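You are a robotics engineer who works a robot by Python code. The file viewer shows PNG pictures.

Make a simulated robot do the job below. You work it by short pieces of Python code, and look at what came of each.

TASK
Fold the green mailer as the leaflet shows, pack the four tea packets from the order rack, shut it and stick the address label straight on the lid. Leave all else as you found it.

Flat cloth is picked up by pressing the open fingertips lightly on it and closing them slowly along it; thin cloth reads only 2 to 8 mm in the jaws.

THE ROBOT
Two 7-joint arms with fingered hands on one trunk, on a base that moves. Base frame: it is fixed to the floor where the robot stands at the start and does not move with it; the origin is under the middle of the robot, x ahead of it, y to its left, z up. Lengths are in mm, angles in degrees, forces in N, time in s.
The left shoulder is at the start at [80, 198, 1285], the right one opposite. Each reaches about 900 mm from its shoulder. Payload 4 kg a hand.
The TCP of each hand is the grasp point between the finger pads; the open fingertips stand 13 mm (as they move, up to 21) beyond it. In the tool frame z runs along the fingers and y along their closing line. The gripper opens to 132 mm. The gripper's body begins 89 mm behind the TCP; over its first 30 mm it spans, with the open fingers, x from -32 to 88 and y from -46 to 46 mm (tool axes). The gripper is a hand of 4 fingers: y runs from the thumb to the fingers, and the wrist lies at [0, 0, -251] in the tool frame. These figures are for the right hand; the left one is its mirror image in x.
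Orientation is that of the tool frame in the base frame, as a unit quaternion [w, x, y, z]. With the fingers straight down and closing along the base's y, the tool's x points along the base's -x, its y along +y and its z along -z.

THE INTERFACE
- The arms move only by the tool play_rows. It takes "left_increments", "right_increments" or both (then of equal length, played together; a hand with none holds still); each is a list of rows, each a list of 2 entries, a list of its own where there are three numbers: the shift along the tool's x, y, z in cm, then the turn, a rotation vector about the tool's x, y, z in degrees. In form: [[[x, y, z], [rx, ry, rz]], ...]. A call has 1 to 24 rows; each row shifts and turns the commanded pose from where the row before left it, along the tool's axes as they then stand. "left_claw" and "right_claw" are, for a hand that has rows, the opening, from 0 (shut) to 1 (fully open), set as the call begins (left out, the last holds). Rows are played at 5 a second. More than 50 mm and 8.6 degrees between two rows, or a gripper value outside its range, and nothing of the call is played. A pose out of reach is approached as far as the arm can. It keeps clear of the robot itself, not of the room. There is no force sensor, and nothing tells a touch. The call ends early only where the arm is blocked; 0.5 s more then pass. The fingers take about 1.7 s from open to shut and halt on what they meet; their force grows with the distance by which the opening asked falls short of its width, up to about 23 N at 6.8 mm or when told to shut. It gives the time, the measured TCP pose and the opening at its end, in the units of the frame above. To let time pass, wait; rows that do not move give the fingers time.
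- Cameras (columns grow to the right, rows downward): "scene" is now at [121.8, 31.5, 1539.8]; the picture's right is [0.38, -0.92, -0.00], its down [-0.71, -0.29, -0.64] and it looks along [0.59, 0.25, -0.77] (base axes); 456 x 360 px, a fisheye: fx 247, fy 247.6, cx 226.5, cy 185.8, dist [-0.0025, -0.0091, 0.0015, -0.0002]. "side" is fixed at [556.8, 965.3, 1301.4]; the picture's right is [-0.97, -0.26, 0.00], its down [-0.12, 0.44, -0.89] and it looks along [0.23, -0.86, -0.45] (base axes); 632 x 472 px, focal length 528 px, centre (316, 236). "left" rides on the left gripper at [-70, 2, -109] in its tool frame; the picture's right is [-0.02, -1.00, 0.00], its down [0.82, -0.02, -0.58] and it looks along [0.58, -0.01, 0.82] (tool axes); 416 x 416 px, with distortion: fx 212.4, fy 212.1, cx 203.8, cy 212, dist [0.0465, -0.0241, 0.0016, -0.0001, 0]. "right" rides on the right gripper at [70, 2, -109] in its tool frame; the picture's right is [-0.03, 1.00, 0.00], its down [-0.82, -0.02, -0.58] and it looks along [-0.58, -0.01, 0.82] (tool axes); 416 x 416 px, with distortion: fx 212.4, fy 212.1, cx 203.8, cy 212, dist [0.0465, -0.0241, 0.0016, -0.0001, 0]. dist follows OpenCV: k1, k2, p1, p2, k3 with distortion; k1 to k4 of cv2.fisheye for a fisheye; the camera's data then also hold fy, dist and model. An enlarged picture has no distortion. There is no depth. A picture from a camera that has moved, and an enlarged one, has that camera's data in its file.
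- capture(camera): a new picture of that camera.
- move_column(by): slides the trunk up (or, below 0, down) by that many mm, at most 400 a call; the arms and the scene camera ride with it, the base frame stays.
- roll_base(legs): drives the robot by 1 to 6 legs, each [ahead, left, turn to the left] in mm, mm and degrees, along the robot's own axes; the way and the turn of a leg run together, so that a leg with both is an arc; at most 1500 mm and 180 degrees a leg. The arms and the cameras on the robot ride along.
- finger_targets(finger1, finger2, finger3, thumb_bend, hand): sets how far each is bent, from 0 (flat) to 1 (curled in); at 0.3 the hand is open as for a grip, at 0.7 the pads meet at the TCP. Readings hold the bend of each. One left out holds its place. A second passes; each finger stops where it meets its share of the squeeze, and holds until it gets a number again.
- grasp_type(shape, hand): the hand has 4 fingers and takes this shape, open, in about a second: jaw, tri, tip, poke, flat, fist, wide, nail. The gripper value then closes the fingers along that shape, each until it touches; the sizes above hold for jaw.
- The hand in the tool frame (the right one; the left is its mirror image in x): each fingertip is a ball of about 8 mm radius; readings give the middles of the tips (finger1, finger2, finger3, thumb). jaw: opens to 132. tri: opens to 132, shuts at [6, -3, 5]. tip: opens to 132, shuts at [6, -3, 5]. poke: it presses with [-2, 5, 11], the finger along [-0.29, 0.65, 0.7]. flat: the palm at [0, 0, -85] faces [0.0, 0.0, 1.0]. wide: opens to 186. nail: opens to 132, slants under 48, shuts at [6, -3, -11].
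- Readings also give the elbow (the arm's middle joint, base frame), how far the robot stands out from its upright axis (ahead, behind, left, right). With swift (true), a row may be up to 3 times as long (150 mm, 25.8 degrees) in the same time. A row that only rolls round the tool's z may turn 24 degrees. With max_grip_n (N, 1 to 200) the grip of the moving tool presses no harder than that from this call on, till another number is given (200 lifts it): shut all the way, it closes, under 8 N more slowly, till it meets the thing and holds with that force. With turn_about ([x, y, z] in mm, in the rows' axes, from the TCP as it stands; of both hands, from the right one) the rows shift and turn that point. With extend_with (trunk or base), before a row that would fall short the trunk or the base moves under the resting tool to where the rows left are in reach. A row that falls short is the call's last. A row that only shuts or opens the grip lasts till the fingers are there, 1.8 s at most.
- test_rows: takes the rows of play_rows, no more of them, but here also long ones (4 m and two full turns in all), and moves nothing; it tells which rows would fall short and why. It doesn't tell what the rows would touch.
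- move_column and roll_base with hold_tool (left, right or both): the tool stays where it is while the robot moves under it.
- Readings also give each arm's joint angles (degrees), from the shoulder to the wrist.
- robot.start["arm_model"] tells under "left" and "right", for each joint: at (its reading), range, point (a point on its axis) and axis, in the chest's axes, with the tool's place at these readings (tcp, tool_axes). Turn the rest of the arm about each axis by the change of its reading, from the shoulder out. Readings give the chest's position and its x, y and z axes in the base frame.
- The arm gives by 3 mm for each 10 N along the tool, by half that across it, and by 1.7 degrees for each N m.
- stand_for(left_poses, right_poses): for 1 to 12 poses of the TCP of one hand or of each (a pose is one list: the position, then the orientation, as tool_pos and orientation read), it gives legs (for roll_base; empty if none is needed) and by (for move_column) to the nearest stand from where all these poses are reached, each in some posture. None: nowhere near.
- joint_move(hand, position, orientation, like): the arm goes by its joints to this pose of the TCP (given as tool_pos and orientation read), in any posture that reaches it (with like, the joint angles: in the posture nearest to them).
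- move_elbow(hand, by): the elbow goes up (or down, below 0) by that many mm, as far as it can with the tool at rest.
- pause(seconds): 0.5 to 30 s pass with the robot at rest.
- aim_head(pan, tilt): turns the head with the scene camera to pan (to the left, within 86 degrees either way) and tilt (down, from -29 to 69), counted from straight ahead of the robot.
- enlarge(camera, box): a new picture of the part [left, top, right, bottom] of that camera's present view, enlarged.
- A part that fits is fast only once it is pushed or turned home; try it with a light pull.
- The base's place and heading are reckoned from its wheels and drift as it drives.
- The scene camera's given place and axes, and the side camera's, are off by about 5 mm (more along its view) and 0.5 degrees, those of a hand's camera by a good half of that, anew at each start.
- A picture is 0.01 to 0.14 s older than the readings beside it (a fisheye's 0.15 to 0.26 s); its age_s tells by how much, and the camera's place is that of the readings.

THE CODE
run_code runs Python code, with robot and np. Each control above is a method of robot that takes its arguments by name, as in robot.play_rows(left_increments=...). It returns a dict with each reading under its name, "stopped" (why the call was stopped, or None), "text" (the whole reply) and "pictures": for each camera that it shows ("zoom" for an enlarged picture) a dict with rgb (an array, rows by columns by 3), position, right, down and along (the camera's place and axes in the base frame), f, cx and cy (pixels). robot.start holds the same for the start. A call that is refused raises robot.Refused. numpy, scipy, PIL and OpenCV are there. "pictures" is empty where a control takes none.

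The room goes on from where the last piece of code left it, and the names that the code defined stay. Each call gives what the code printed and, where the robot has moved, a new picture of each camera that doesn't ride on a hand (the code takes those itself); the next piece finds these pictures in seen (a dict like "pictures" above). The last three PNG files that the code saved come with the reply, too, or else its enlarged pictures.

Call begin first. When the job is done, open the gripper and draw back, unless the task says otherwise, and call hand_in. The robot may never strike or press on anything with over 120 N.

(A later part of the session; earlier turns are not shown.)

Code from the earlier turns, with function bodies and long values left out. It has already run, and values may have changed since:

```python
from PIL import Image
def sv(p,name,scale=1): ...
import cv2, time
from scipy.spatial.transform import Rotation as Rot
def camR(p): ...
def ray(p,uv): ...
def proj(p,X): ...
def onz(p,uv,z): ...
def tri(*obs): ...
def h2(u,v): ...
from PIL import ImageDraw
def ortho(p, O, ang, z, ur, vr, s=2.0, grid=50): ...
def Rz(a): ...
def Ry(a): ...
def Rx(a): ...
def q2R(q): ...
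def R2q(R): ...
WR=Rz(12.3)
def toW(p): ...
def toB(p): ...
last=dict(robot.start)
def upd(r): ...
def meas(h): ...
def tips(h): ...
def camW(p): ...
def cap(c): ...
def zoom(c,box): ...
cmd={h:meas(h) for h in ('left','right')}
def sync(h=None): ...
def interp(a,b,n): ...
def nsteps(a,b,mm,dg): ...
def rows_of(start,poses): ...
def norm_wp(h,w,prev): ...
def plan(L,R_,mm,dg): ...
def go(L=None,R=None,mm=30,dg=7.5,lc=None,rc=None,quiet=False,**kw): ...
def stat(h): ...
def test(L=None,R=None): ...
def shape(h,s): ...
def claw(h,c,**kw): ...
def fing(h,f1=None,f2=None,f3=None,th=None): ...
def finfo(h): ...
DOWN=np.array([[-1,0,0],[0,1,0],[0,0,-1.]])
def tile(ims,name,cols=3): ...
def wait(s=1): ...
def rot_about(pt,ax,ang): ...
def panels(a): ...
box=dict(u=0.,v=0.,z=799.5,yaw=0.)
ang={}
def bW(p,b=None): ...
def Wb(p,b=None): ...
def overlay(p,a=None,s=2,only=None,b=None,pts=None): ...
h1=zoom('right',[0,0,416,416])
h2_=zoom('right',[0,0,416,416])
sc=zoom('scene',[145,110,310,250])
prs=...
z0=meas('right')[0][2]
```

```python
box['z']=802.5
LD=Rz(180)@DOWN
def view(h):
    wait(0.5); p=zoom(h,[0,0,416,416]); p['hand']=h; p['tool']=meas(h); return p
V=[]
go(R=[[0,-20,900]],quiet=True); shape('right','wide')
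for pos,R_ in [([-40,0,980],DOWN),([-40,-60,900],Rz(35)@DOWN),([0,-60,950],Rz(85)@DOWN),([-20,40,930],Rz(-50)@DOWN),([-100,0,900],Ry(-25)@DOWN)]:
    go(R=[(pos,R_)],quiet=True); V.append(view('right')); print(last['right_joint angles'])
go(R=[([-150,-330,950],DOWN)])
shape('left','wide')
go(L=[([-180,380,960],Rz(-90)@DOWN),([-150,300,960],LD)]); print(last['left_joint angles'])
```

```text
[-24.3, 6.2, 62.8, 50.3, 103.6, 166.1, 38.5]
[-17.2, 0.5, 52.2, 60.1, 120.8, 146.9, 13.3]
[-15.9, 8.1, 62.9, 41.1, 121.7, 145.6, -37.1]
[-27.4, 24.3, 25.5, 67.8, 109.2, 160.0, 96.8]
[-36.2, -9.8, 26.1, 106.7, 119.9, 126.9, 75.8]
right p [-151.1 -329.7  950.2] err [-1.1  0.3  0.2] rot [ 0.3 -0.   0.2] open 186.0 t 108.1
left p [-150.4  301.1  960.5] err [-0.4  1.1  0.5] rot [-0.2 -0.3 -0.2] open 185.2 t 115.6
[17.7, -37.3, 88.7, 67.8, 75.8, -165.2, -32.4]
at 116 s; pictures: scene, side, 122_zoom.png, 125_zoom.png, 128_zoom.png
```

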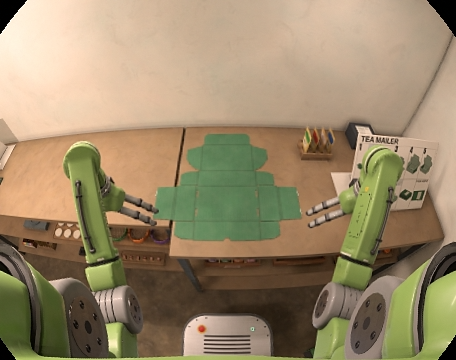

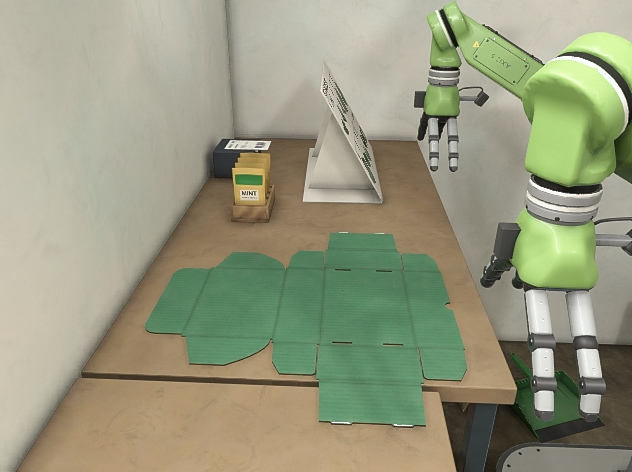

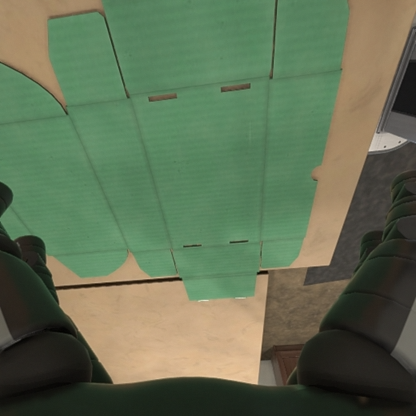

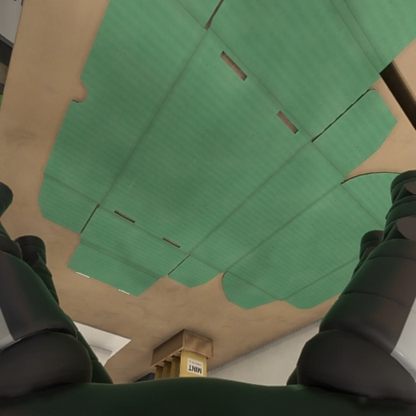

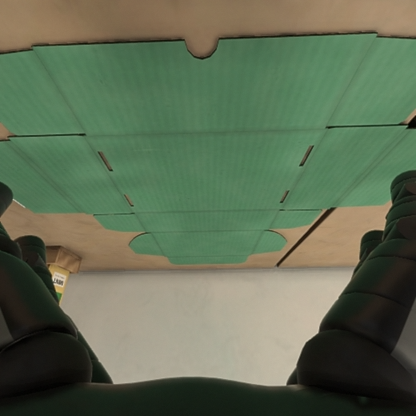

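```python
for pos,R_ in [([-40,0,980],LD),([-40,60,900],Rz(-35)@LD),([0,60,950],Rz(-85)@LD),([-20,-40,930],Rz(50)@LD),([-100,0,900],Ry(-25)@LD)]:
    go(L=[(pos,R_)],quiet=True); V.append(view('left')); print(last['left_joint angles'])
go(L=[([-230,380,960],LD)])
wait(0.5)
sc=zoom('scene',[145,110,310,250]); sc['hand']='scene'
sd=zoom('side',[130,190,490,460]); sd['hand']='side'
from scipy.optimize import least_squares
def green(rgb):
    a=np.asarray(rgb).astype(np.float32); return (a[...,1]-a[...,0])/(a[...,1]+a[...,0]+10)
UR,VR,S_=(-190,390),(-300,300),2.0
ref=green(ortho(sc,[0,0],0,802.5,UR,VR,S_,0))
feats=[(38,107),(-38,107),(38,-107),(-38,-107),(-136,0),(-130,170),(-130,-170),(128,170),(128,-170),(-62,260),(62,260),(-62,-260),(62,-260),(145,112),(145,-112),(254,164),(254,-164),(340,92),(340,-92),(280,100),(280,-100),(-73,180),(-73,-180),(73,180),(73,-180)]
obs=[]
for i,p in enumerate(V+[sc,sd]):
    g=green(ortho(p,[0,0],0,802.5,UR,VR,S_,0)); n=0
    for j,(u,v) in enumerate(feats):
        y=int((UR[1]-u)*S_); x=int((VR[1]-v)*S_); w=42; m=22
        uv=proj(p,[[u+a,v+b,802.5] for a in(-20,20) for b in(-20,20)])
        if uv.min()<0 or uv[:,0].max()>p['rgb'].shape[1] or uv[:,1].max()>p['rgb'].shape[0]: continue
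        if p['hand'] in('left','right') and (np.linalg.norm(np.array([u,v,802])-p['position'])>420): continue
        t=ref[y-w:y+w+1,x-w:x+w+1]; s=g[y-w-m:y+w+m+1,x-w-m:x+w+m+1]
        c=cv2.matchTemplate(s,t,cv2.TM_CCOEFF_NORMED); _,mx,_,(cx,cy)=cv2.minMaxLoc(c)
        if mx<0.8 or cx in(0,2*m) or cy in(0,2*m): continue
        X=np.array([u-(cy-m)/S_,v-(cx-m)/S_,802.5]); obs.append((i,j,proj(p,X)[0])); n+=1
    print(i,p['hand'],n)
ALL=V+[sc,sd]; names=['right','left','scene','side']
def corr(p,x):
    q=dict(p); R=camR(p); q['position']=p['position']+R@x[:3]; R2=R@Rot.from_rotvec(x[3:6],degrees=True).as_matrix()
    q['right'],q['down'],q['along']=R2.T; return q
rays=[ray(ALL[i],uv) for i,j,uv in obs]; dc=[camR(ALL[i]).T@r[1] for (i,j,uv),r in zip(obs,rays)]
def res(x):
    C=x[:24].reshape(4,6); F=x[24:].reshape(-1,2); cams=[corr(p,C[names.index(p['hand'])]) for p in ALL]; out=[]
    for (i,j,uv),d in zip(obs,dc):
        o=cams[i]['position']; d=camR(cams[i])@d; X=o+d*(802.0-o[2])/d[2]; out+=list(X[:2]-F[j])
    out+=list((C/np.array([[3,3,3,.3,.3,.3]]*2+[[5,5,8,.5,.5,.5],[10,10,10,1,1,1]])).ravel())
    out+=list((F-np.array(feats)).ravel()/30)
    return np.array(out)
s=least_squares(res,np.r_[np.zeros(24),np.array(feats,float).ravel()],loss='soft_l1')
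np.set_printoptions(precision=2)
CAL={n:s.x[6*i:6*i+6] for i,n in enumerate(names)}; print(CAL); r_=s.fun[:2*len(obs)].reshape(-1,2); print('rms',r_.std())
for i in range(len(ALL)): print(i,r_[[k for k,o in enumerate(obs) if o[0]==i]].mean(0))
F=s.x[24:].reshape(-1,2); A=np.c_[np.array(feats),np.ones(len(feats))]; np.set_printoptions(precision=4); print(np.linalg.lstsq(A,F,rcond=None)[0]); np.set_printoptions(precision=1)
```

```text
[-24.9, 2.0, 78.4, 33.3, 60.5, -148.9, -4.6]
[-17.9, -2.5, 60.7, 53.0, 56.1, -143.2, -51.3]
[-16.5, 10.2, 56.1, 49.1, 64.1, -153.1, -94.5]
[-28.0, 10.7, 71.6, 20.5, 45.4, -128.0, 33.2]
[-36.7, -36.5, 74.0, 73.3, 20.1, -108.9, -21.0]
left p [-176.5  223.4  935.3] err [  53.5 -156.6  -24.7] rot [  0.3 -10.4  -0.2] open 185.2 t 135.0
0 right 13
1 right 10
2 right 10
3 right 13
4 right 12
5 left 14
6 left 11
7 left 11
8 left 10
9 left 13
10 scene 25
11 side 21
{'right': array([ 0.88, -2.57,  4.3 , -0.14,  0.26, -0.24]), 'left': array([ 0.62, -2.6 , -3.9 , -0.12,  0.01,  0.1 ]), 'scene': array([ 1.31,  0.87, -5.76,  0.09, -0.26,  0.01]), 'side': array([ 4.08, -0.96, -7.96, -0.02, -0.1 , -0.36])}
rms 1.0423960206408915
0 [-0.62 -0.03]
1 [-0.43 -0.9 ]
2 [-0.04  0.37]
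3 [ 1.1  -0.51]
4 [-0.05 -0.07]
5 [-1.9  -0.65]
6 [-0.12  0.61]
7 [-0.03  0.32]
8 [1.07 0.17]
9 [0.91 1.21]
10 [0.4 0. ]
11 [-0.01 -0.  ]
[[ 1.0126  0.0023]
 [-0.0025  1.0069]
 [-0.2722  2.9284]]
at 136 s; pictures: scene, side, 148_zoom.png, 151_zoom.png, 152_zoom.png
```

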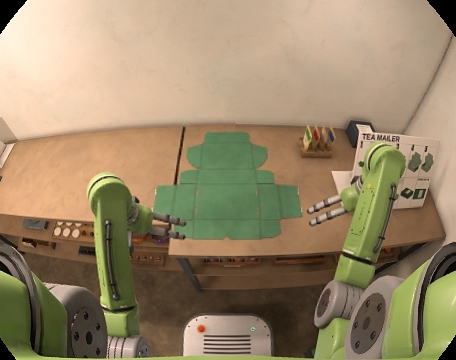

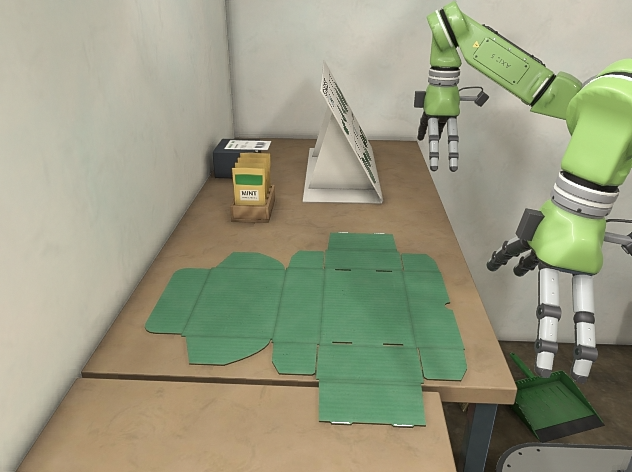

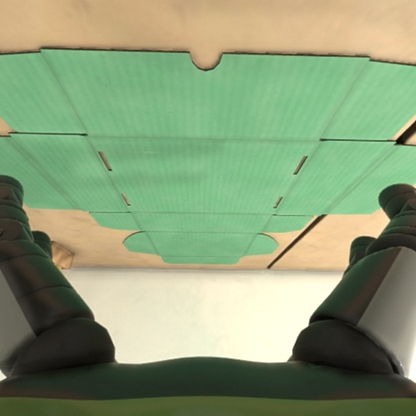

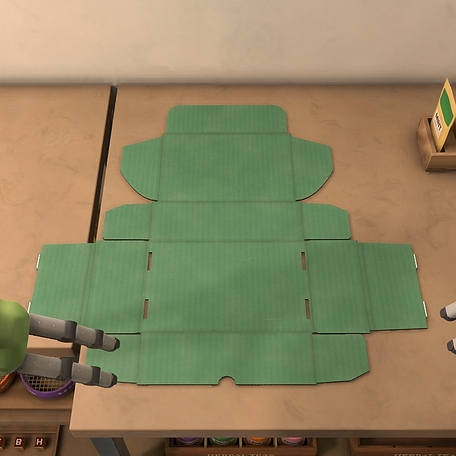

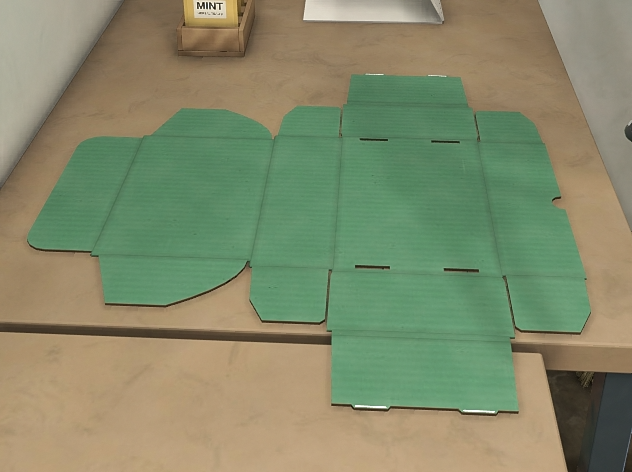

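```python
_p0=panels
def panels(a): return {k:v*1.008 for k,v in _p0(a).items()}
box.update(u=-0.3,v=2.9,yaw=0.14)
def cap(c): return corr(camW(robot.capture(camera=c)['pictures'][c]),CAL[c])
def zoom(c,box): return corr(camW(robot.enlarge(camera=c,box=[int(b) for b in box])['pictures']['zoom']),CAL[c])
def extra(r):
    keys=set(k for k in r.keys())
    return [l for l in r['text'].split('\n') if l.split(':')[0] not in keys]
def go(L=None,R=None,mm=30,dg=7.5,lc=None,rc=None,quiet=False,**kw):
    P=plan(L,R,mm,dg); n=len(next(iter(P.values()))); ok=True
    for s in range(0,n,24):
        a=dict(kw)
        for h in P: a[h+'_increments']=rows_of(cmd[h],P[h][s:s+24])
        if s==0:
            if lc is not None: a['left_claw']=float(lc)
            if rc is not None: a['right_claw']=float(rc)
        r=upd(robot.play_rows(**a))
        for h in P: cmd[h]=P[h][min(n,s+24)-1]
        ex=extra(r)
        if ex: print('NOTE',ex)
        bad=[h for h in P if np.linalg.norm(meas(h)[0]-cmd[h][0])>20]
        if r.get('stopped') or bad or any('short' in e for e in ex):
            for h in P: stat(h); sync(h)
            raise RuntimeError('move ended early')
    if not quiet:
        for h in P: stat(h)
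    return ok
sync('left'); print(last['left_joint angles'])
test(L=[([-150,300,960],LD)])
test(L=[([-100,223,980],LD)])
test(L=[([-230,380,960],LD)])
```

```text
[5.4, -58.5, 85.1, 91.1, 51.6, -135.5, -44.6]
left hand would fall short: row 1, 2 (row 1: the arm would meet the robot's body; short by 41.0 mm and 5.0 degrees; another posture of the arm reaches the last pose; with extend_with the robot looks for a place from which the rows are in reach)
left fingertips at the last pose, as now bent (base frame): [[462.0, 389.0, 972.0], [497.0, 397.0, 972.0], [453.0, 596.0, 971.0], [418.0, 587.0, 972.0]]
every row is in reach
left fingertips at the last pose, as now bent (base frame): [[527.0, 325.0, 992.0], [562.0, 332.0, 992.0], [518.0, 532.0, 991.0], [483.0, 523.0, 992.0]]
left hand would fall short: row 1, 2, 3 (row 1: the arm would meet the robot's body; short by 55.0 mm and 4.0 degrees; the last pose is in reach with the trunk moved by 50.0 mm; with extend_with the robot looks for a place from which the rows are in reach)
left fingertips at the last pose, as now bent (base frame): [[366.0, 450.0, 972.0], [402.0, 458.0, 972.0], [358.0, 657.0, 971.0], [323.0, 648.0, 972.0]]
at 136 s; pictures: scene, side
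```

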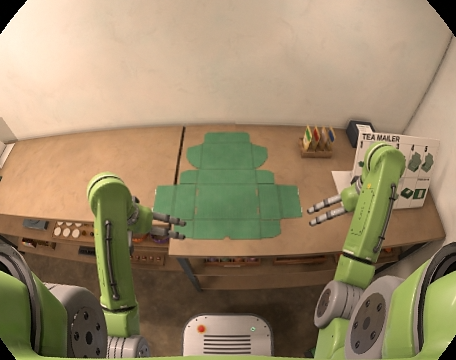

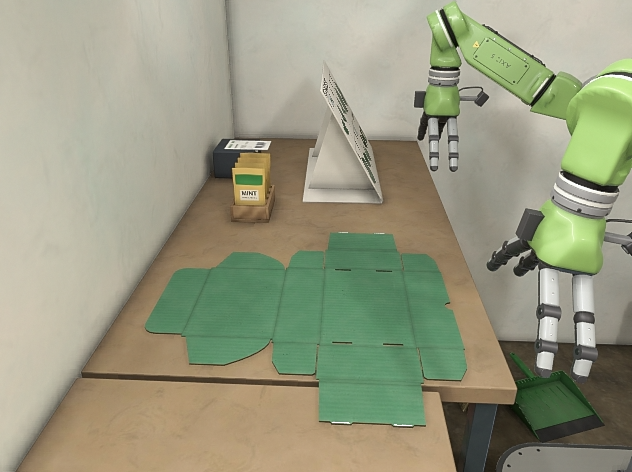

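```python
go(L=[([-100,223,980],LD)])
shape('left','jaw'); claw('left',0); wait(1)
go(L=[([25,75,900],LD),([25,75,826],LD)])
def touch(h,z0,z1,step=1.5,thr=2.2,ref=None):
    p=cmd[h][0].copy(); out=[]
    for z in np.arange(z0,z1-0.01,-step):
        p[2]=z; go(**{h[0].upper():[p.copy()]},quiet=True); e=meas(h)[0][2]-z; out.append((round(float(z),1),round(float(e),1)))
        if e>thr+(ref or 0): break
    print(out); return meas(h)[0][2]
zt=touch('left',822,810); finfo('left'); stat('left')
RU=Rz(90)@DOWN
shape('right','nail')
go(R=[([-150,-200,930],Rz(45)@DOWN),([-140,-60,870],RU)],rc=0.3); wait(1); finfo('right'); print(last['right_joint angles'])
sv(cap('right'),'a.png',2); sv(cap('left'),'b.png',2)
```

```text
left p [-102.2  222.7  979.6] err [-2.2 -0.3 -0.4] rot [-0.2  0.3 -0.1] open 185.2 t 136.7
left p [ 24.4  73.1 825.3] err [-0.6 -1.9 -0.7] rot [-0.2  0.1 -0.1] open 0.0 t 146.4
[(822.0, -1.0), (820.5, -0.8), (819.0, 0.2), (817.5, -0.4), (816.0, 0.9), (814.5, 2.4)]
left jaw 0.0 [0.71, 0.71, 0.71, 0.7] [[-18.1, 5.8, 4.5], [17.9, 5.1, 5.3], [18.5, -4.9, 3.8], [-17.8, -4.1, 4.9]]
left p [ 23.8  74.3 816.9] err [-1.2 -0.7  2.4] rot [-0.3  0.  -0.2] open 0.0 t 149.3
right p [-150.6 -275.3  941.7] err [ -10.6 -215.3   71.7] rot [ -0.2   0.2 -71. ] open 79.4 t 151.3
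Traceback (most recent call last):
  File "code18", line 14, in <module>
    go(R=[([-150,-200,930],Rz(45)@DOWN),([-140,-60,870],RU)],rc=0.3); wait(1); finfo('right'); print(last['right_joint angles'])
    ~~^^^^^^^^^^^^^^^^^^^^^^^^^^^^^^^^^^^^^^^^^^^^^^^^^^^^^^^^^^^^^^
  File "code17", line 25, in go
    raise RuntimeError('move ended early')
RuntimeError: move ended early
at 151 s; pictures: scene, side
```

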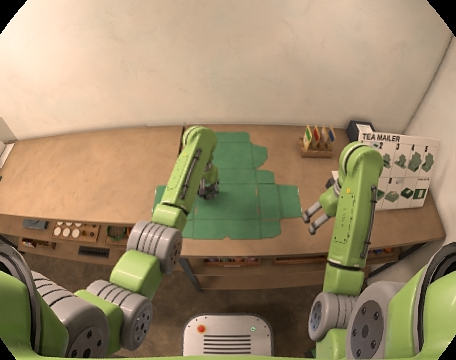

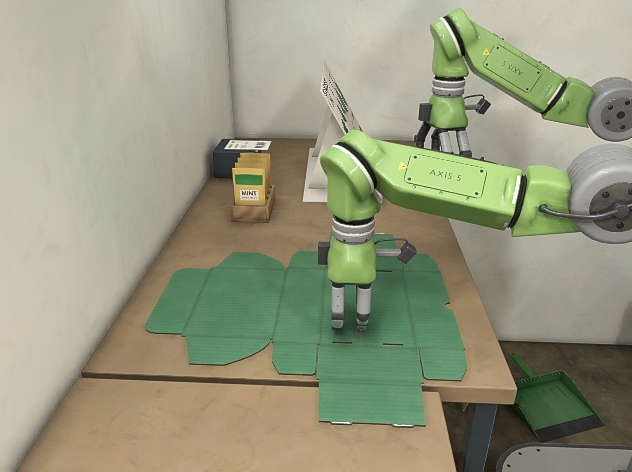

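```python
print(last['text']); 
AM=robot.start['arm_model']
def fk_chest(h,q):
    m=AM[h]; R=np.eye(3); t=np.zeros(3); pts=[]
    for i in range(7):
        a=np.array(m['axis'][i]); a=a/np.linalg.norm(a); c=np.array(m['point'][i]); pts.append(R@c+t)
        S=Rot.from_rotvec(a*np.radians(q[i]-m['at'][i])).as_matrix(); t=R@(c-S@c)+t; R=R@S
    return R@np.array(m['tcp'])+t, R@np.array(m['tool_axes']).T, np.array(pts)
def chest(): return toW(last['chest position']), WR.T@np.array(last['chest axes']).T
def fk(h,q,dz=0,du=0,dv=0):
    c,C=chest(); c=c+[du,dv,dz]; p,R,pts=fk_chest(h,q); return C@p+c,C@R,pts@C.T+c
for h in('left','right'): 
    p,R,pts=fk(h,last[h+'_joint angles']); print(p-meas(h)[0],pts)
test(R=[([-100,-275,940],Rz(20)@DOWN),([-100,-100,940],RU),([-140,-60,870],RU)])
```

```text
time: 151.3
left_tool_pos: [676.0, 309.9, 816.8]
left_orientation: [0.003, 0.994, 0.105, -0.001]
left_opening: 0.0
left_shape: jaw
left_bend: [0.71, 0.71, 0.71, 0.7]
left_fingertips: [[-18.1, 5.8, 4.5], [17.9, 5.1, 5.3], [18.5, -4.9, 3.8], [-17.8, -4.1, 4.9]]
left_joint angles: [-13.9, 15.8, 40.6, 41.0, 40.7, -119.2, -35.9]
left_elbow: [353.7, 316.0, 1070.9]
right_tool_pos: [580.1, -68.9, 941.7]
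right_orientation: [-0.002, -0.27, 0.963, 0.0]
right_opening: 79.4
right_shape: nail
right_bend: [0.5, 0.51, 0.51, 0.43]
right_fingertips: [[17.7, 42.1, 2.8], [-17.8, 40.5, 1.6], [-17.8, -39.6, 1.0], [17.7, -50.3, 4.7]]
right_joint angles: [13.6, -39.9, 89.4, 68.6, 107.6, 162.0, -15.0]
right_elbow: [280.5, -67.3, 1084.6]
right hand out of reach, approached as far as the arm can: row 3 (row 3: the arm would meet the robot's body; short by 10.0 mm and 3.0 degrees)
right joints allow a turn about the tool's z of: [180.0, 0.0]
trunk travel left (down, up): [-701.0, 139.0]
robot x, y, heading: [115.3, 112.5, 12.4]
stands out: [651.0, 275.0, 279.0, 355.0]
chest position: [131.9, 114.9, 1296.3]
chest axes: [[0.9766, 0.2148, -0.0122], [-0.2148, 0.9767, 0.0006], [0.012, 0.0021, 0.9999]]
head pan, tilt: [0.0, 55.1]
[-7.9 -1.4  5.9] [[-484.9  196.5 1395.3]
 [-485.   196.6 1295.2]
 [-440.6  185.9 1133.6]
 [-285.4  147.8 1070.5]
 [-186.9  123.6 1047.3]
 [  12.9   74.6 1074. ]
 [  13.8   74.1 1004. ]]
[-11.   -0.1   3. ] [[-484.2 -198.6 1394.8]
 [-484.2 -198.5 1294.8]
 [-589.  -173.2 1166. ]
 [-442.1 -208.4 1084.2]
 [-341.8 -232.4 1098.3]
 [-163.9 -275.4 1196. ]
 [-163.2 -275.3 1126.1]]
every row is in reach
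right fingertips at the last pose, as now bent (base frame): [[524.0, 121.0, 882.0], [517.0, 156.0, 882.0], [564.0, 166.0, 883.0], [579.0, 133.0, 876.0]]
at 152 s; pictures: scene, side
```

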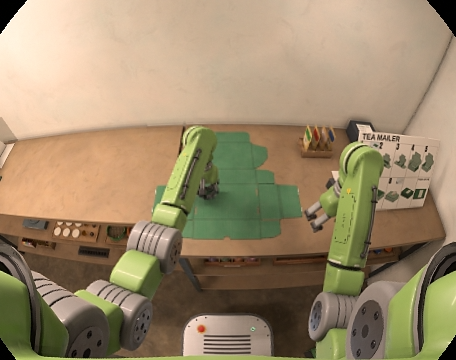

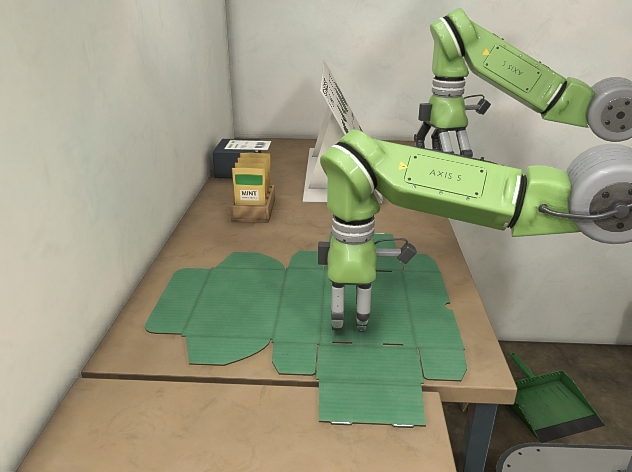

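```python
def extra(r): return [l for l in r['text'].split('\n') if 'out of reach' in l or 'blocked' in l or 'short' in l]
go(R=[([-100,-275,940],Rz(20)@DOWN),([-100,-100,940],RU),([-130,-60,850],RU)],rc=0.3); wait(1); finfo('right'); print(last['right_joint angles']); stat('left')
tile([overlay(cap('right')),overlay(cap('left'))],'a.png')
```

```text
right p [-131.2  -58.8  848.5] err [-1.2  1.2 -1.5] rot [0.  0.  0.2] open 39.3 t 156.0
right nail 39.3 [0.62, 0.62, 0.62, 0.46] [[18.0, 28.5, -10.6], [-17.7, 27.3, -11.1], [-18.3, -27.6, -11.5], [17.9, -27.2, -11.3]]
[-21.8, -26.3, 69.4, 65.4, 127.5, 137.8, -30.7]
left p [ 24.1  74.6 816.8] err [-0.9 -0.4  2.3] rot [-0.3  0.3 -0.2] open 0.0 t 157.0
at 157 s; pictures: scene, side, a.png
```

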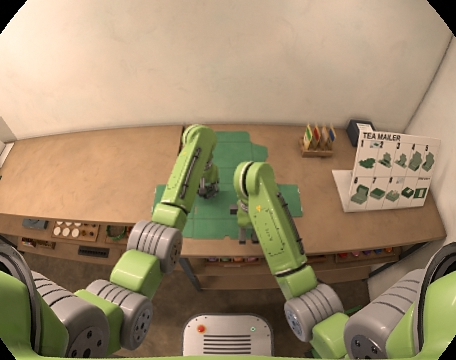

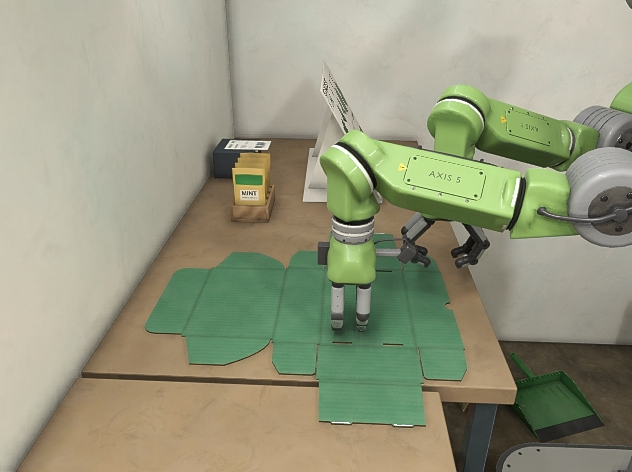

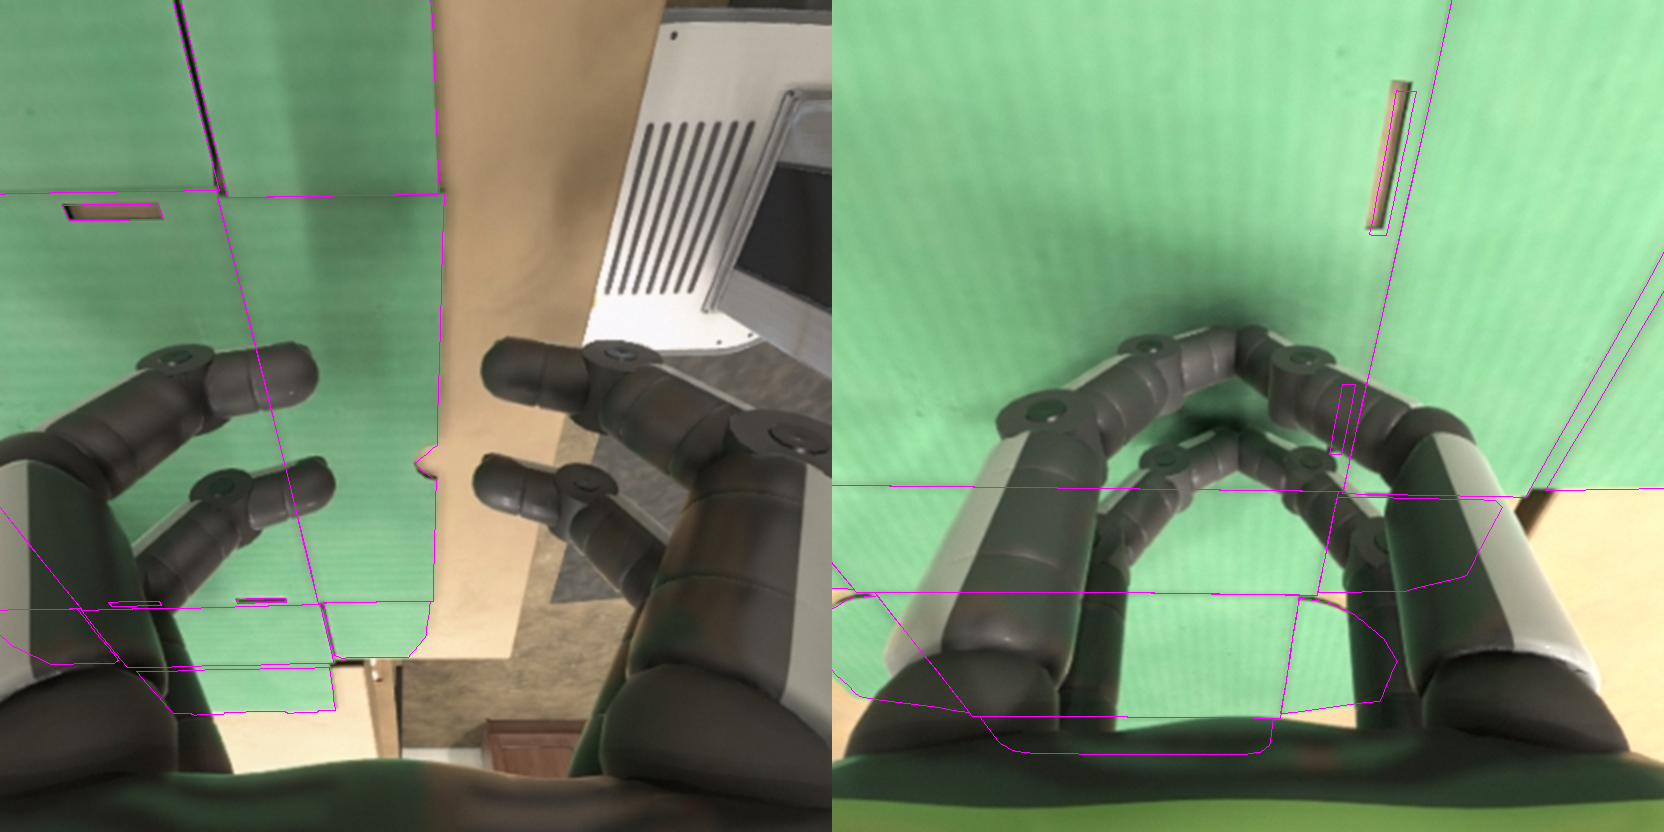

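```python
fing('right',f3=0,th=0); wait(1.5); finfo('right')
def tipmid(h,idx=(0,1)): return tips(h)[list(idx)].mean(0)
def tiploc(h,idx=(0,1)): return np.array(last[h+'_fingertips'])[list(idx)].mean(0)
def at(tip,R_,loc): return (np.array(tip,float)-R_@np.array(loc,float),R_)
loc=tiploc('right'); print(loc)
RN=Ry(-6)@RU; print(RN)
go(R=[at([-160,-60,830],RN,loc)]); print(tips('right'))
go(R=[at([-160,-60,815],RN,loc)]); 
z=cmd['right'][0][2]; touch('right',z-1.5,z-10,thr=1.8); print(tips('right')); finfo('right')
sv(zoom('side',[420,245,520,305]),'a.png',2)
```

```text
right fingers 115.6 [0.62, 0.62, 0.3, 0.22] [[18.0, 28.5, -10.6], [-17.7, 27.3, -11.1], [-18.3, -74.3, -0.9], [17.4, -102.9, -12.9]]
[  0.2  27.9 -10.8]
[[-0.  -1.   0.1]
 [-1.   0.   0. ]
 [-0.  -0.1 -1. ]]
right p [-131.4  -59.4  822.4] err [-0.2  0.5  0.3] rot [ 0.2 -0.1  0.2] open 116.1 t 160.4
[[-160.8  -77.5  829.9]
 [-159.8  -41.8  830.6]
 [ -48.9  -41.7  834.1]
 [ -30.3  -76.4  846. ]]
right p [-131.8  -58.6  806.8] err [-0.7  1.3 -0.3] rot [ 0.2 -0.1  0.2] open 111.7 t 161.1
[(805.6, 0.8), (804.1, 0.4), (802.6, 0.8), (801.1, 0.2), (799.6, 0.6), (798.1, 1.7)]
[[-160.2  -78.3  808.1]
 [-160.2  -42.4  808. ]
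 [ -31.5  -41.4  823.4]
 [ -32.5  -77.7  822.6]]
right fingers 113.7 [0.62, 0.62, 0.0, 0.25] [[18.2, 27.4, -11.3], [-17.7, 27.3, -11.1], [-18.3, -102.3, -12.8], [18.0, -101.1, -12.3]]
at 165 s; pictures: scene, side, a.png
```

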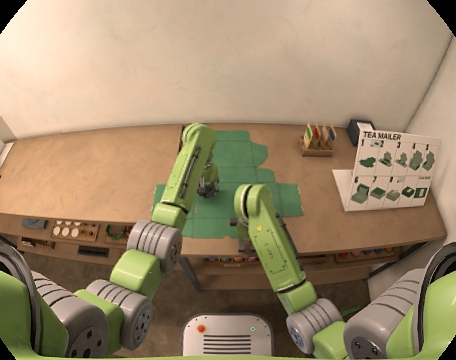

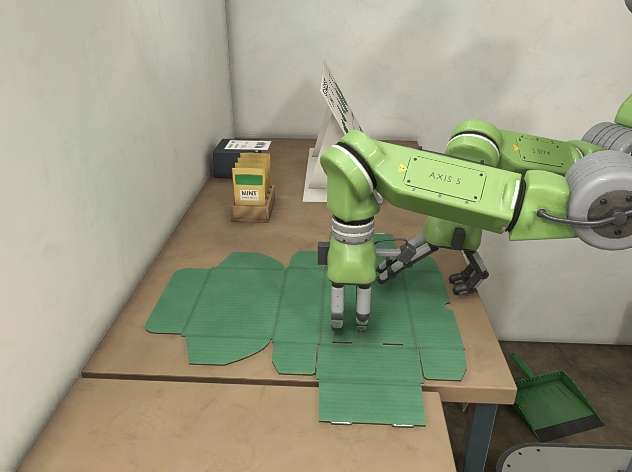

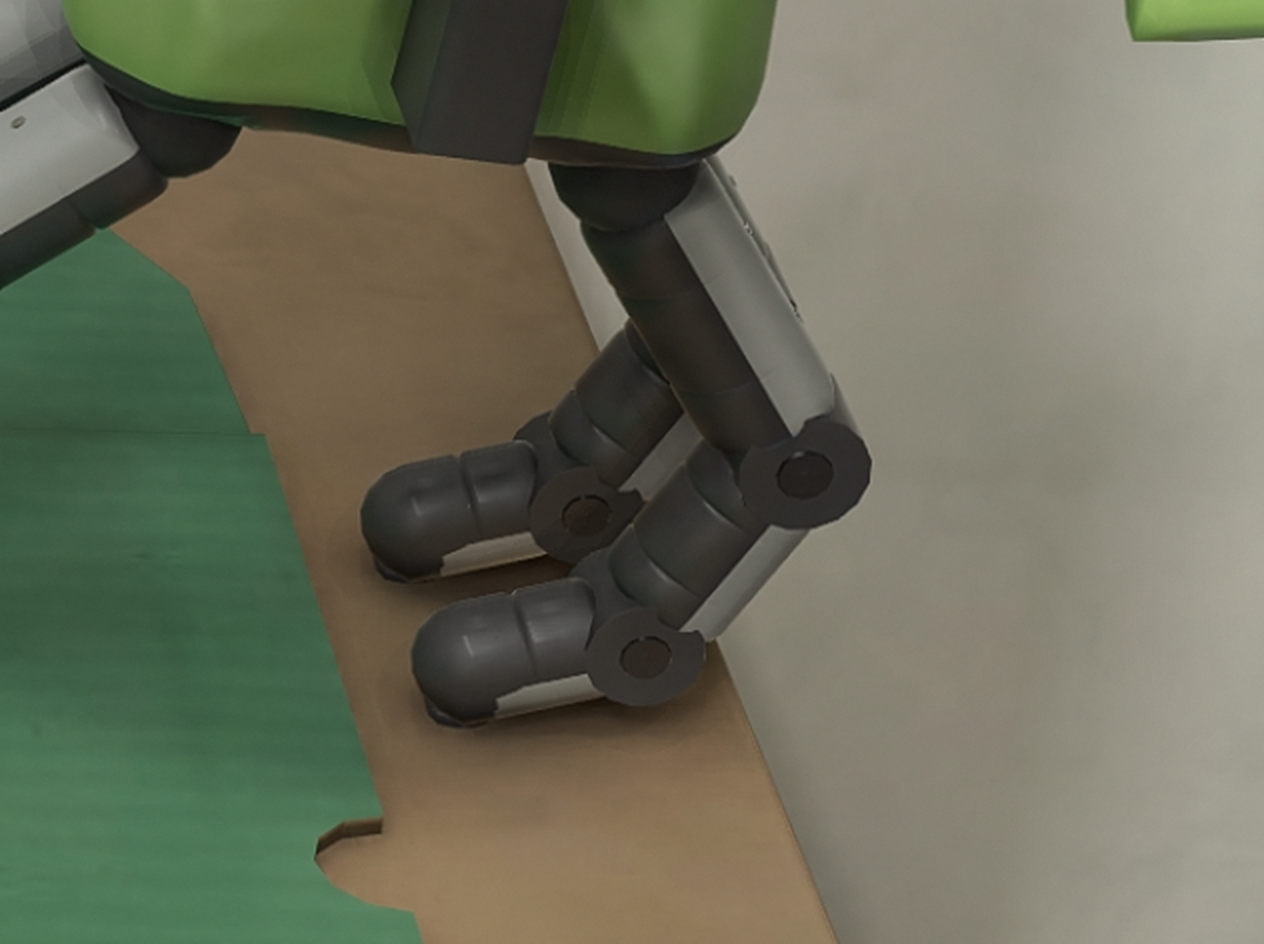

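```python
p0=cmd['right'][0].copy()
ZB=[415,245,505,305]
ims=[]
go(R=[p0+[8,0,0.5]],mm=3); print(tipmid('right'))
go(R=[p0+[13,0,0.5]],mm=2); print(tipmid('right')); finfo('right'); ims.append(zoom('side',ZB))
go(R=[p0+[15,0,0.5]],mm=2); print(tipmid('right')); finfo('right'); ims.append(zoom('side',ZB))
go(R=[p0+[15.5,0,8]],mm=2); print(tipmid('right')); finfo('right'); ims.append(zoom('side',ZB))
ims.append(overlay(cap('right'),s=1.2))
tile(ims,'a.png',2)
```

```text
right p [-124.   -59.3  800.8] err [-0.9  0.5  2.2] rot [0.1 0.  0.2] open 113.8 t 165.7
[-152.3  -59.4  808.9]
right p [-120.   -59.3  800.4] err [-1.9  0.5  1.8] rot [0.2 0.1 0.2] open 115.0 t 166.6
[-150.2  -59.4  808.3]
right fingers 115.0 [0.62, 0.62, 0.0, 0.25] [[18.2, 29.2, -11.5], [-18.3, 29.3, -10.5], [-18.3, -102.3, -12.8], [18.0, -101.1, -12.3]]
right p [-117.5  -59.2  799.7] err [-1.4  0.6  1.1] rot [0.2 0.1 0.4] open 115.1 t 167.1
[-147.7  -59.4  807.6]
right fingers 115.1 [0.61, 0.61, 0.0, 0.25] [[18.2, 29.2, -11.5], [-18.3, 29.3, -10.5], [-18.3, -102.3, -12.8], [18.0, -101.1, -12.3]]
right p [-116.2  -58.7  807.2] err [-0.6  1.2  1.1] rot [ 0.1 -0.2  0.2] open 114.2 t 168.2
[-144.4  -59.1  815.4]
right fingers 114.2 [0.62, 0.62, 0.0, 0.25] [[18.0, 27.0, -11.0], [-17.5, 27.3, -11.4], [-18.3, -102.3, -12.8], [18.0, -101.1, -12.3]]
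at 168 s; pictures: scene, side, a.png
```

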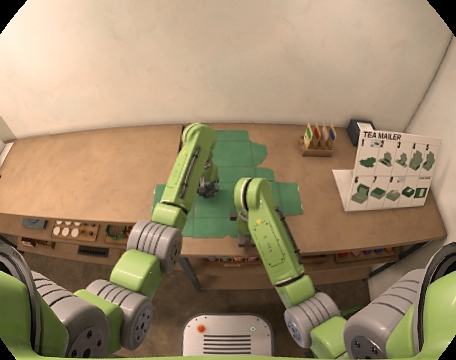

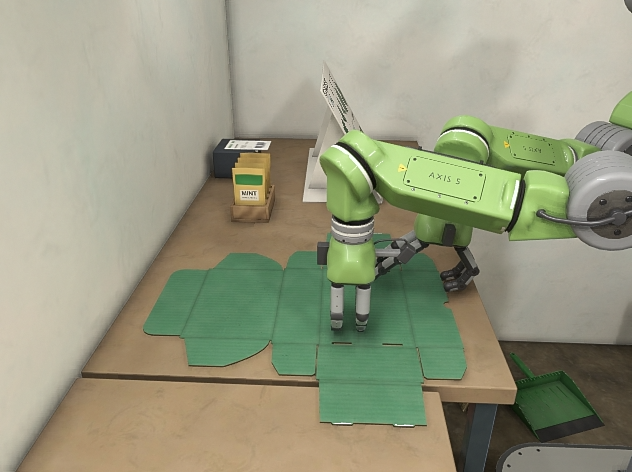

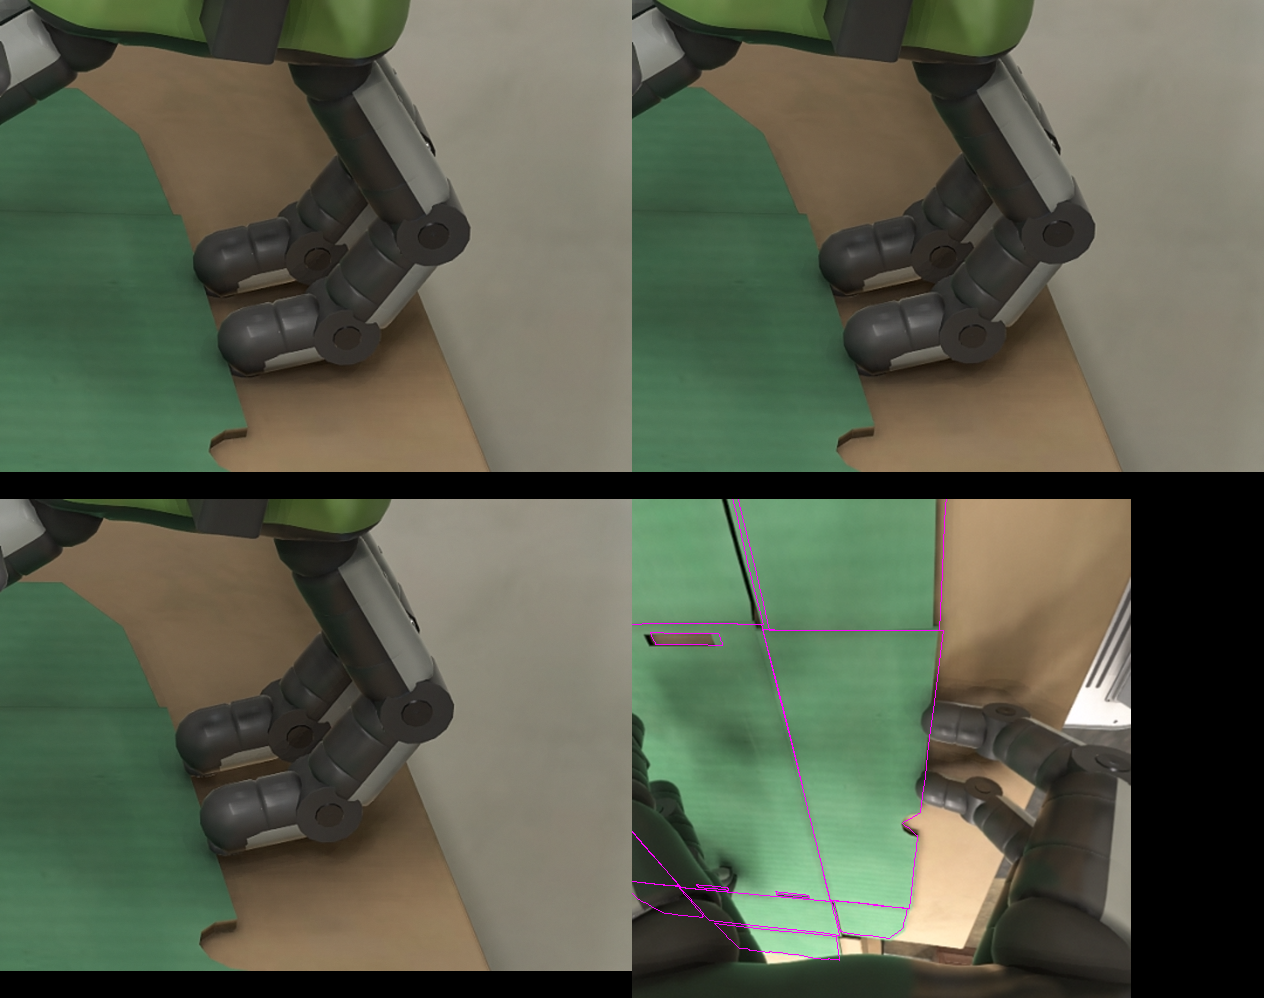

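```python
C=np.array([-69.,-59.5,801.5])
def arcF(th,rad=71.,k=0.35):
    E=C+rad*np.array([-np.cos(np.radians(th)),0,np.sin(np.radians(th))]); dR=Ry(k*(th-6))
    return at(E+dR@np.array([-5,0,6.5]),dR@RN,loc)
print(arcF(6)[0],cmd['right'][0])
ims=[]; ZB=[340,200,500,390]
go(R=[arcF(t,70.5) for t in range(10,31,4)],mm=6); ims.append(zoom('side',ZB)); finfo('right')
go(R=[arcF(t,70.5) for t in range(35,56,5)],mm=8); ims.append(zoom('side',ZB)); finfo('right')
ims.append(cap('right'))
tile(ims,'a.png',3)
```

```text
[-115.7  -59.4  807.5] [-115.6  -59.9  806.1]
right p [-106.1  -58.2  832.5] err [0.5 1.1 0.6] rot [ 0.4 -0.3  0.2] open 114.2 t 169.9
right fingers 114.2 [0.62, 0.62, 0.0, 0.25] [[18.0, 27.0, -11.0], [-17.5, 27.3, -11.4], [-18.3, -102.3, -12.8], [18.0, -101.1, -12.3]]
right p [-86.6 -58.9 850.7] err [ 0.4  0.5 -0.2] rot [ 0.5 -0.   0.1] open 114.2 t 171.2
right fingers 114.2 [0.62, 0.62, 0.0, 0.25] [[18.0, 27.0, -11.0], [-17.5, 27.3, -11.4], [-18.3, -102.3, -12.8], [18.0, -101.1, -12.3]]
at 171 s; pictures: scene, side, a.png
```

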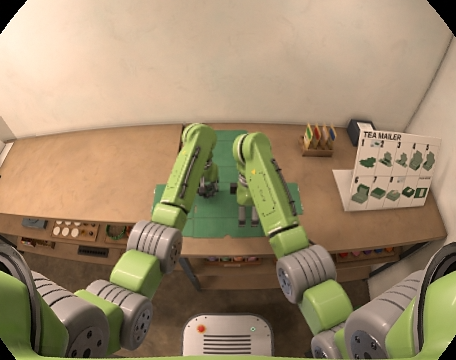

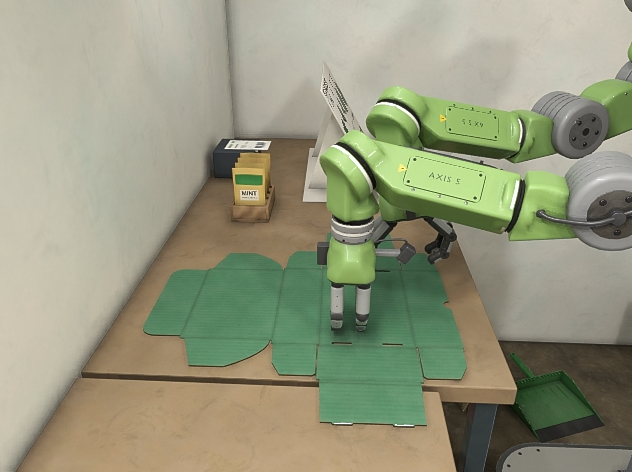

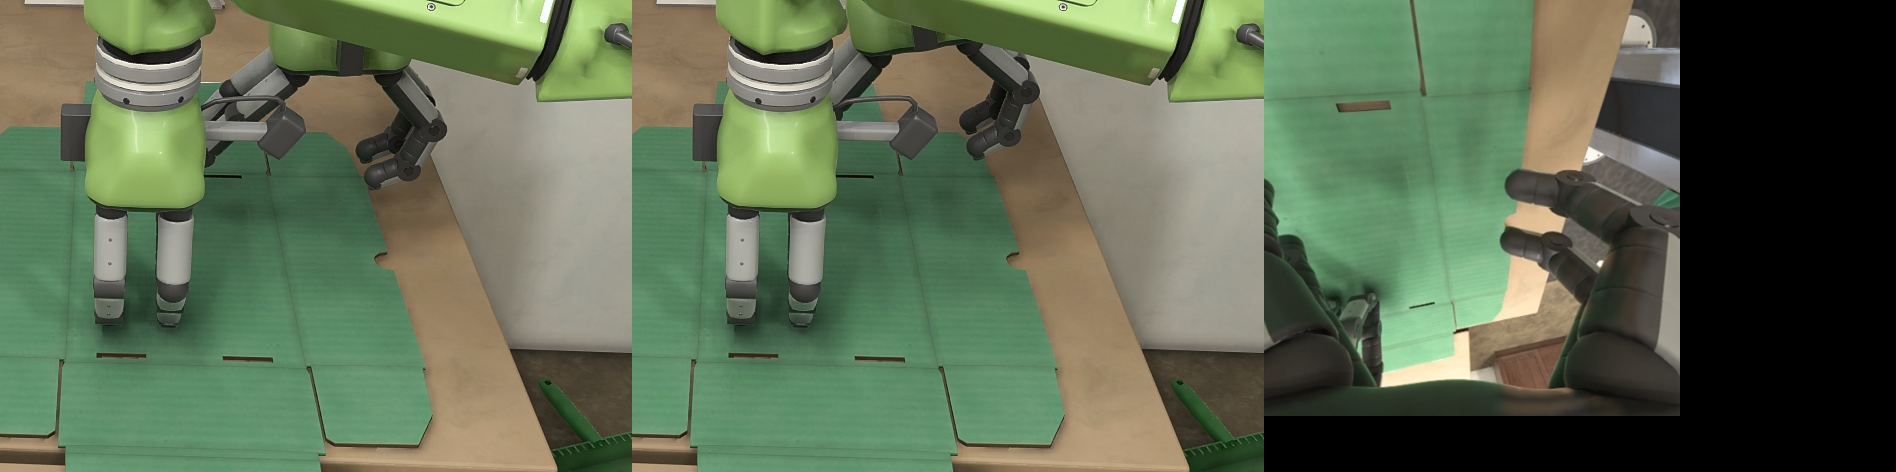

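```python
from scipy import ndimage as ndi
from scipy.optimize import minimize
def edge_fit(pics,free,only,a=None,b=None,rng=(6,3,2),verbose=True):
    # fits silhouette (green vs. not green) edges; free: names in box or ang
    a=dict(ang if a is None else a); b=dict(box if b is None else b)
    def pts(x):
        aa=dict(a);bb=dict(b)
        for k,v in zip(free,x): (bb if k in bb else aa)[k]=v
        P=panels(aa); Q=[];T=[]
        for n in only:
            A=bW(P[n],bb); A=np.vstack([A,A[:1]]); A0=P0[n]; A0=np.vstack([A0,A0[:1]])
            for i in range(len(A)-1):
                m=max(1,int(np.linalg.norm(A0[i+1]-A0[i])/6)); t=(np.arange(m)+0.5)/m
                Q.append(A[i]+t[:,None]*(A[i+1]-A[i])); d=A[i+1]-A[i]; T.append(np.tile(d/np.linalg.norm(d),(m,1)))
        return np.vstack(Q),np.vstack(T),aa,bb
    P0=panels({}); x=np.array([b[k] if k in b else a.get(k,0.) for k in free],float); x0=x.copy()
    G=[]
    for p in pics:
        f=p['rgb'].astype(np.float32); G.append(ndi.gaussian_filter((f[...,1]-f[...,0])/(f[...,1]+f[...,0]+20),0.7))
    for rg in rng:
        Q,T,_,_=pts(x); M=[]
        for p,g in zip(pics,G):
            c=(Q-p['position'])@camR(p); uv=proj(p,Q); t=proj(p,Q+T)-uv; t/=np.linalg.norm(t,axis=1)[:,None]+1e-9; nn=np.c_[-t[:,1],t[:,0]]
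            pm=p['f']/np.maximum(np.linalg.norm(c,axis=1),1); s=np.linspace(-1,1,41); 
            S=uv[:,None]+nn[:,None]*(s[None,:,None]*(rg*pm[:,None,None]+1.5))
            val=ndi.map_coordinates(g,[S[...,1],S[...,0]],order=1,mode='nearest')
            ins=(c[:,2]>20)&(np.hypot(c[:,0],c[:,1])<1.3*c[:,2])&(S[...,0].min(1)>0)&(S[...,1].min(1)>0)&(S[...,0].max(1)<g.shape[1]-1)&(S[...,1].max(1)<g.shape[0]-1)
            lo=np.minimum(val[:,0],val[:,-1]);hi=np.maximum(val[:,0],val[:,-1])
            good=ins&(hi>0.08)&(lo<-0.03); k=np.abs(val-((lo+hi)/2)[:,None]).argmin(1)
            M.append((good,S[np.arange(len(k)),k],nn,pm))
        def res(y):
            Q,_,_,_=pts(y); return np.concatenate([(((proj(p,Q)-e)*nn).sum(1)/pm)[good] for p,(good,e,nn,pm) in zip(pics,M)]+[(y-x0)*0.02])
        s_=least_squares(res,x,loss='cauchy',f_scale=0.8,diff_step=None,x_scale=1.0); x=s_.x
    _,_,aa,bb=pts(x)
    if verbose: print({k:round(float(v),1) for k,v in zip(free,x)},'n',[int(m[0].sum()) for m in M],'med',round(float(np.median(np.abs(s_.fun))),2))
    return aa,bb
sd=zoom('side',[130,190,490,460]); sc=zoom('scene',[145,110,310,250]); rc_=cap('right')
FLAT=['tuck','dL','dR','eBL','eBR','IL','IR']
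_,box=edge_fit([sd,sc],['u','v','yaw'],FLAT,rng=(10,6,3,2))
ang,_=edge_fit([sd,sc,rc_],['F'],['F','eFL','eFR'],rng=(8,4,2))
overlay(sd).save('a.png')
```

```text
{'u': -0.8, 'v': 3.1, 'yaw': 0.9} n [201, 70] med 0.38
{'F': -0.1} n [64, 40, 39] med 0.54
at 171 s; pictures: a.png
```

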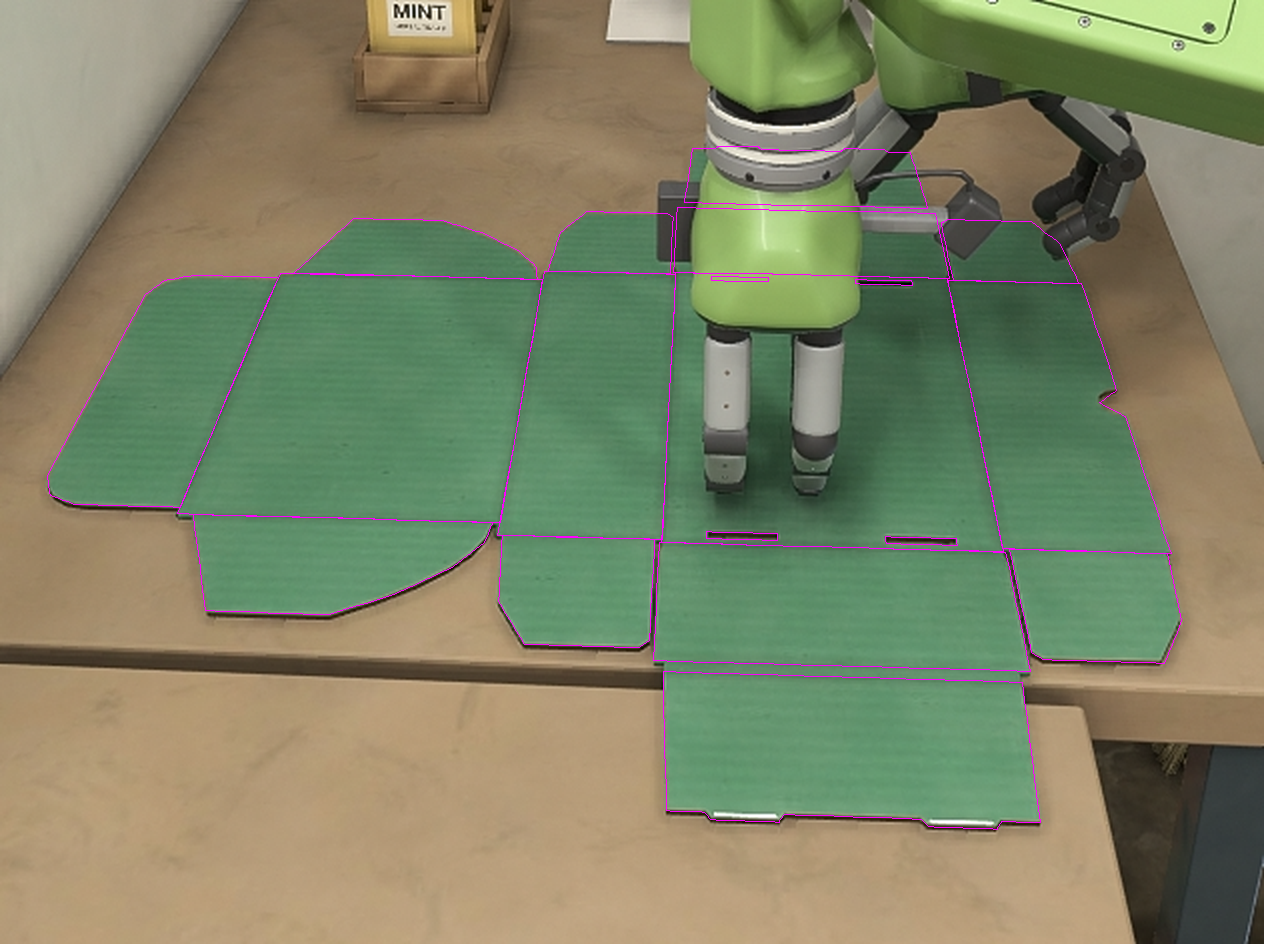

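```python
go(R=[([-90,-150,900],RU)],L=[[25,75,850]])
go(L=[[30,50,850]],lc=0.62); wait(1); finfo('left')
go(L=[[30,50,821]]); touch('left',817.5,808,thr=2.0)
p=cmd['left'][0].copy()
go(L=[(p+[-45,0,0],Rz(-0.45)@LD)],mm=8)
sd=zoom('side',[130,190,560,460]); sc=zoom('scene',[145,110,310,260])
b=dict(box); b['u']-=45
_,box=edge_fit([sd,sc],['u','v','yaw'],FLAT+['F','eFL','eFR'],b=b,rng=(15,8,4,2)); overlay(sd).save('a.png')
```

```text
left p [ 23.7  74.4 850.4] err [-1.3 -0.6  0.4] rot [-0.4 -0.1 -0.1] open 0.0 t 172.5
right p [ -90.  -150.5  900. ] err [-0.  -0.5  0. ] rot [ 0.3 -0.4  0. ] open 114.2 t 172.5
left p [ 30.3  49.6 850.5] err [ 0.3 -0.4  0.5] rot [-0.2  0.  -0.2] open 78.5 t 173.3
left jaw 80.4 [0.45, 0.45, 0.45, 0.47] [[-17.7, 49.2, 4.7], [18.2, 48.8, 6.5], [17.4, -48.6, 6.4], [-18.1, -48.9, 4.8]]
left p [ 29.4  49.4 820.4] err [-0.6 -0.6 -0.6] rot [-0.1  0.2 -0.2] open 80.5 t 174.9
[(817.5, 0.1), (816.0, 1.3), (814.5, 2.6)]
left p [-14.7  50.1 815.8] err [0.3 0.1 1.3] rot [-0.3 -0.2 -0.1] open 82.2 t 177.8
{'u': -39.9, 'v': 2.1, 'yaw': 1.0} n [33, 25] med 0.59
at 178 s; pictures: scene, side, a.png
```

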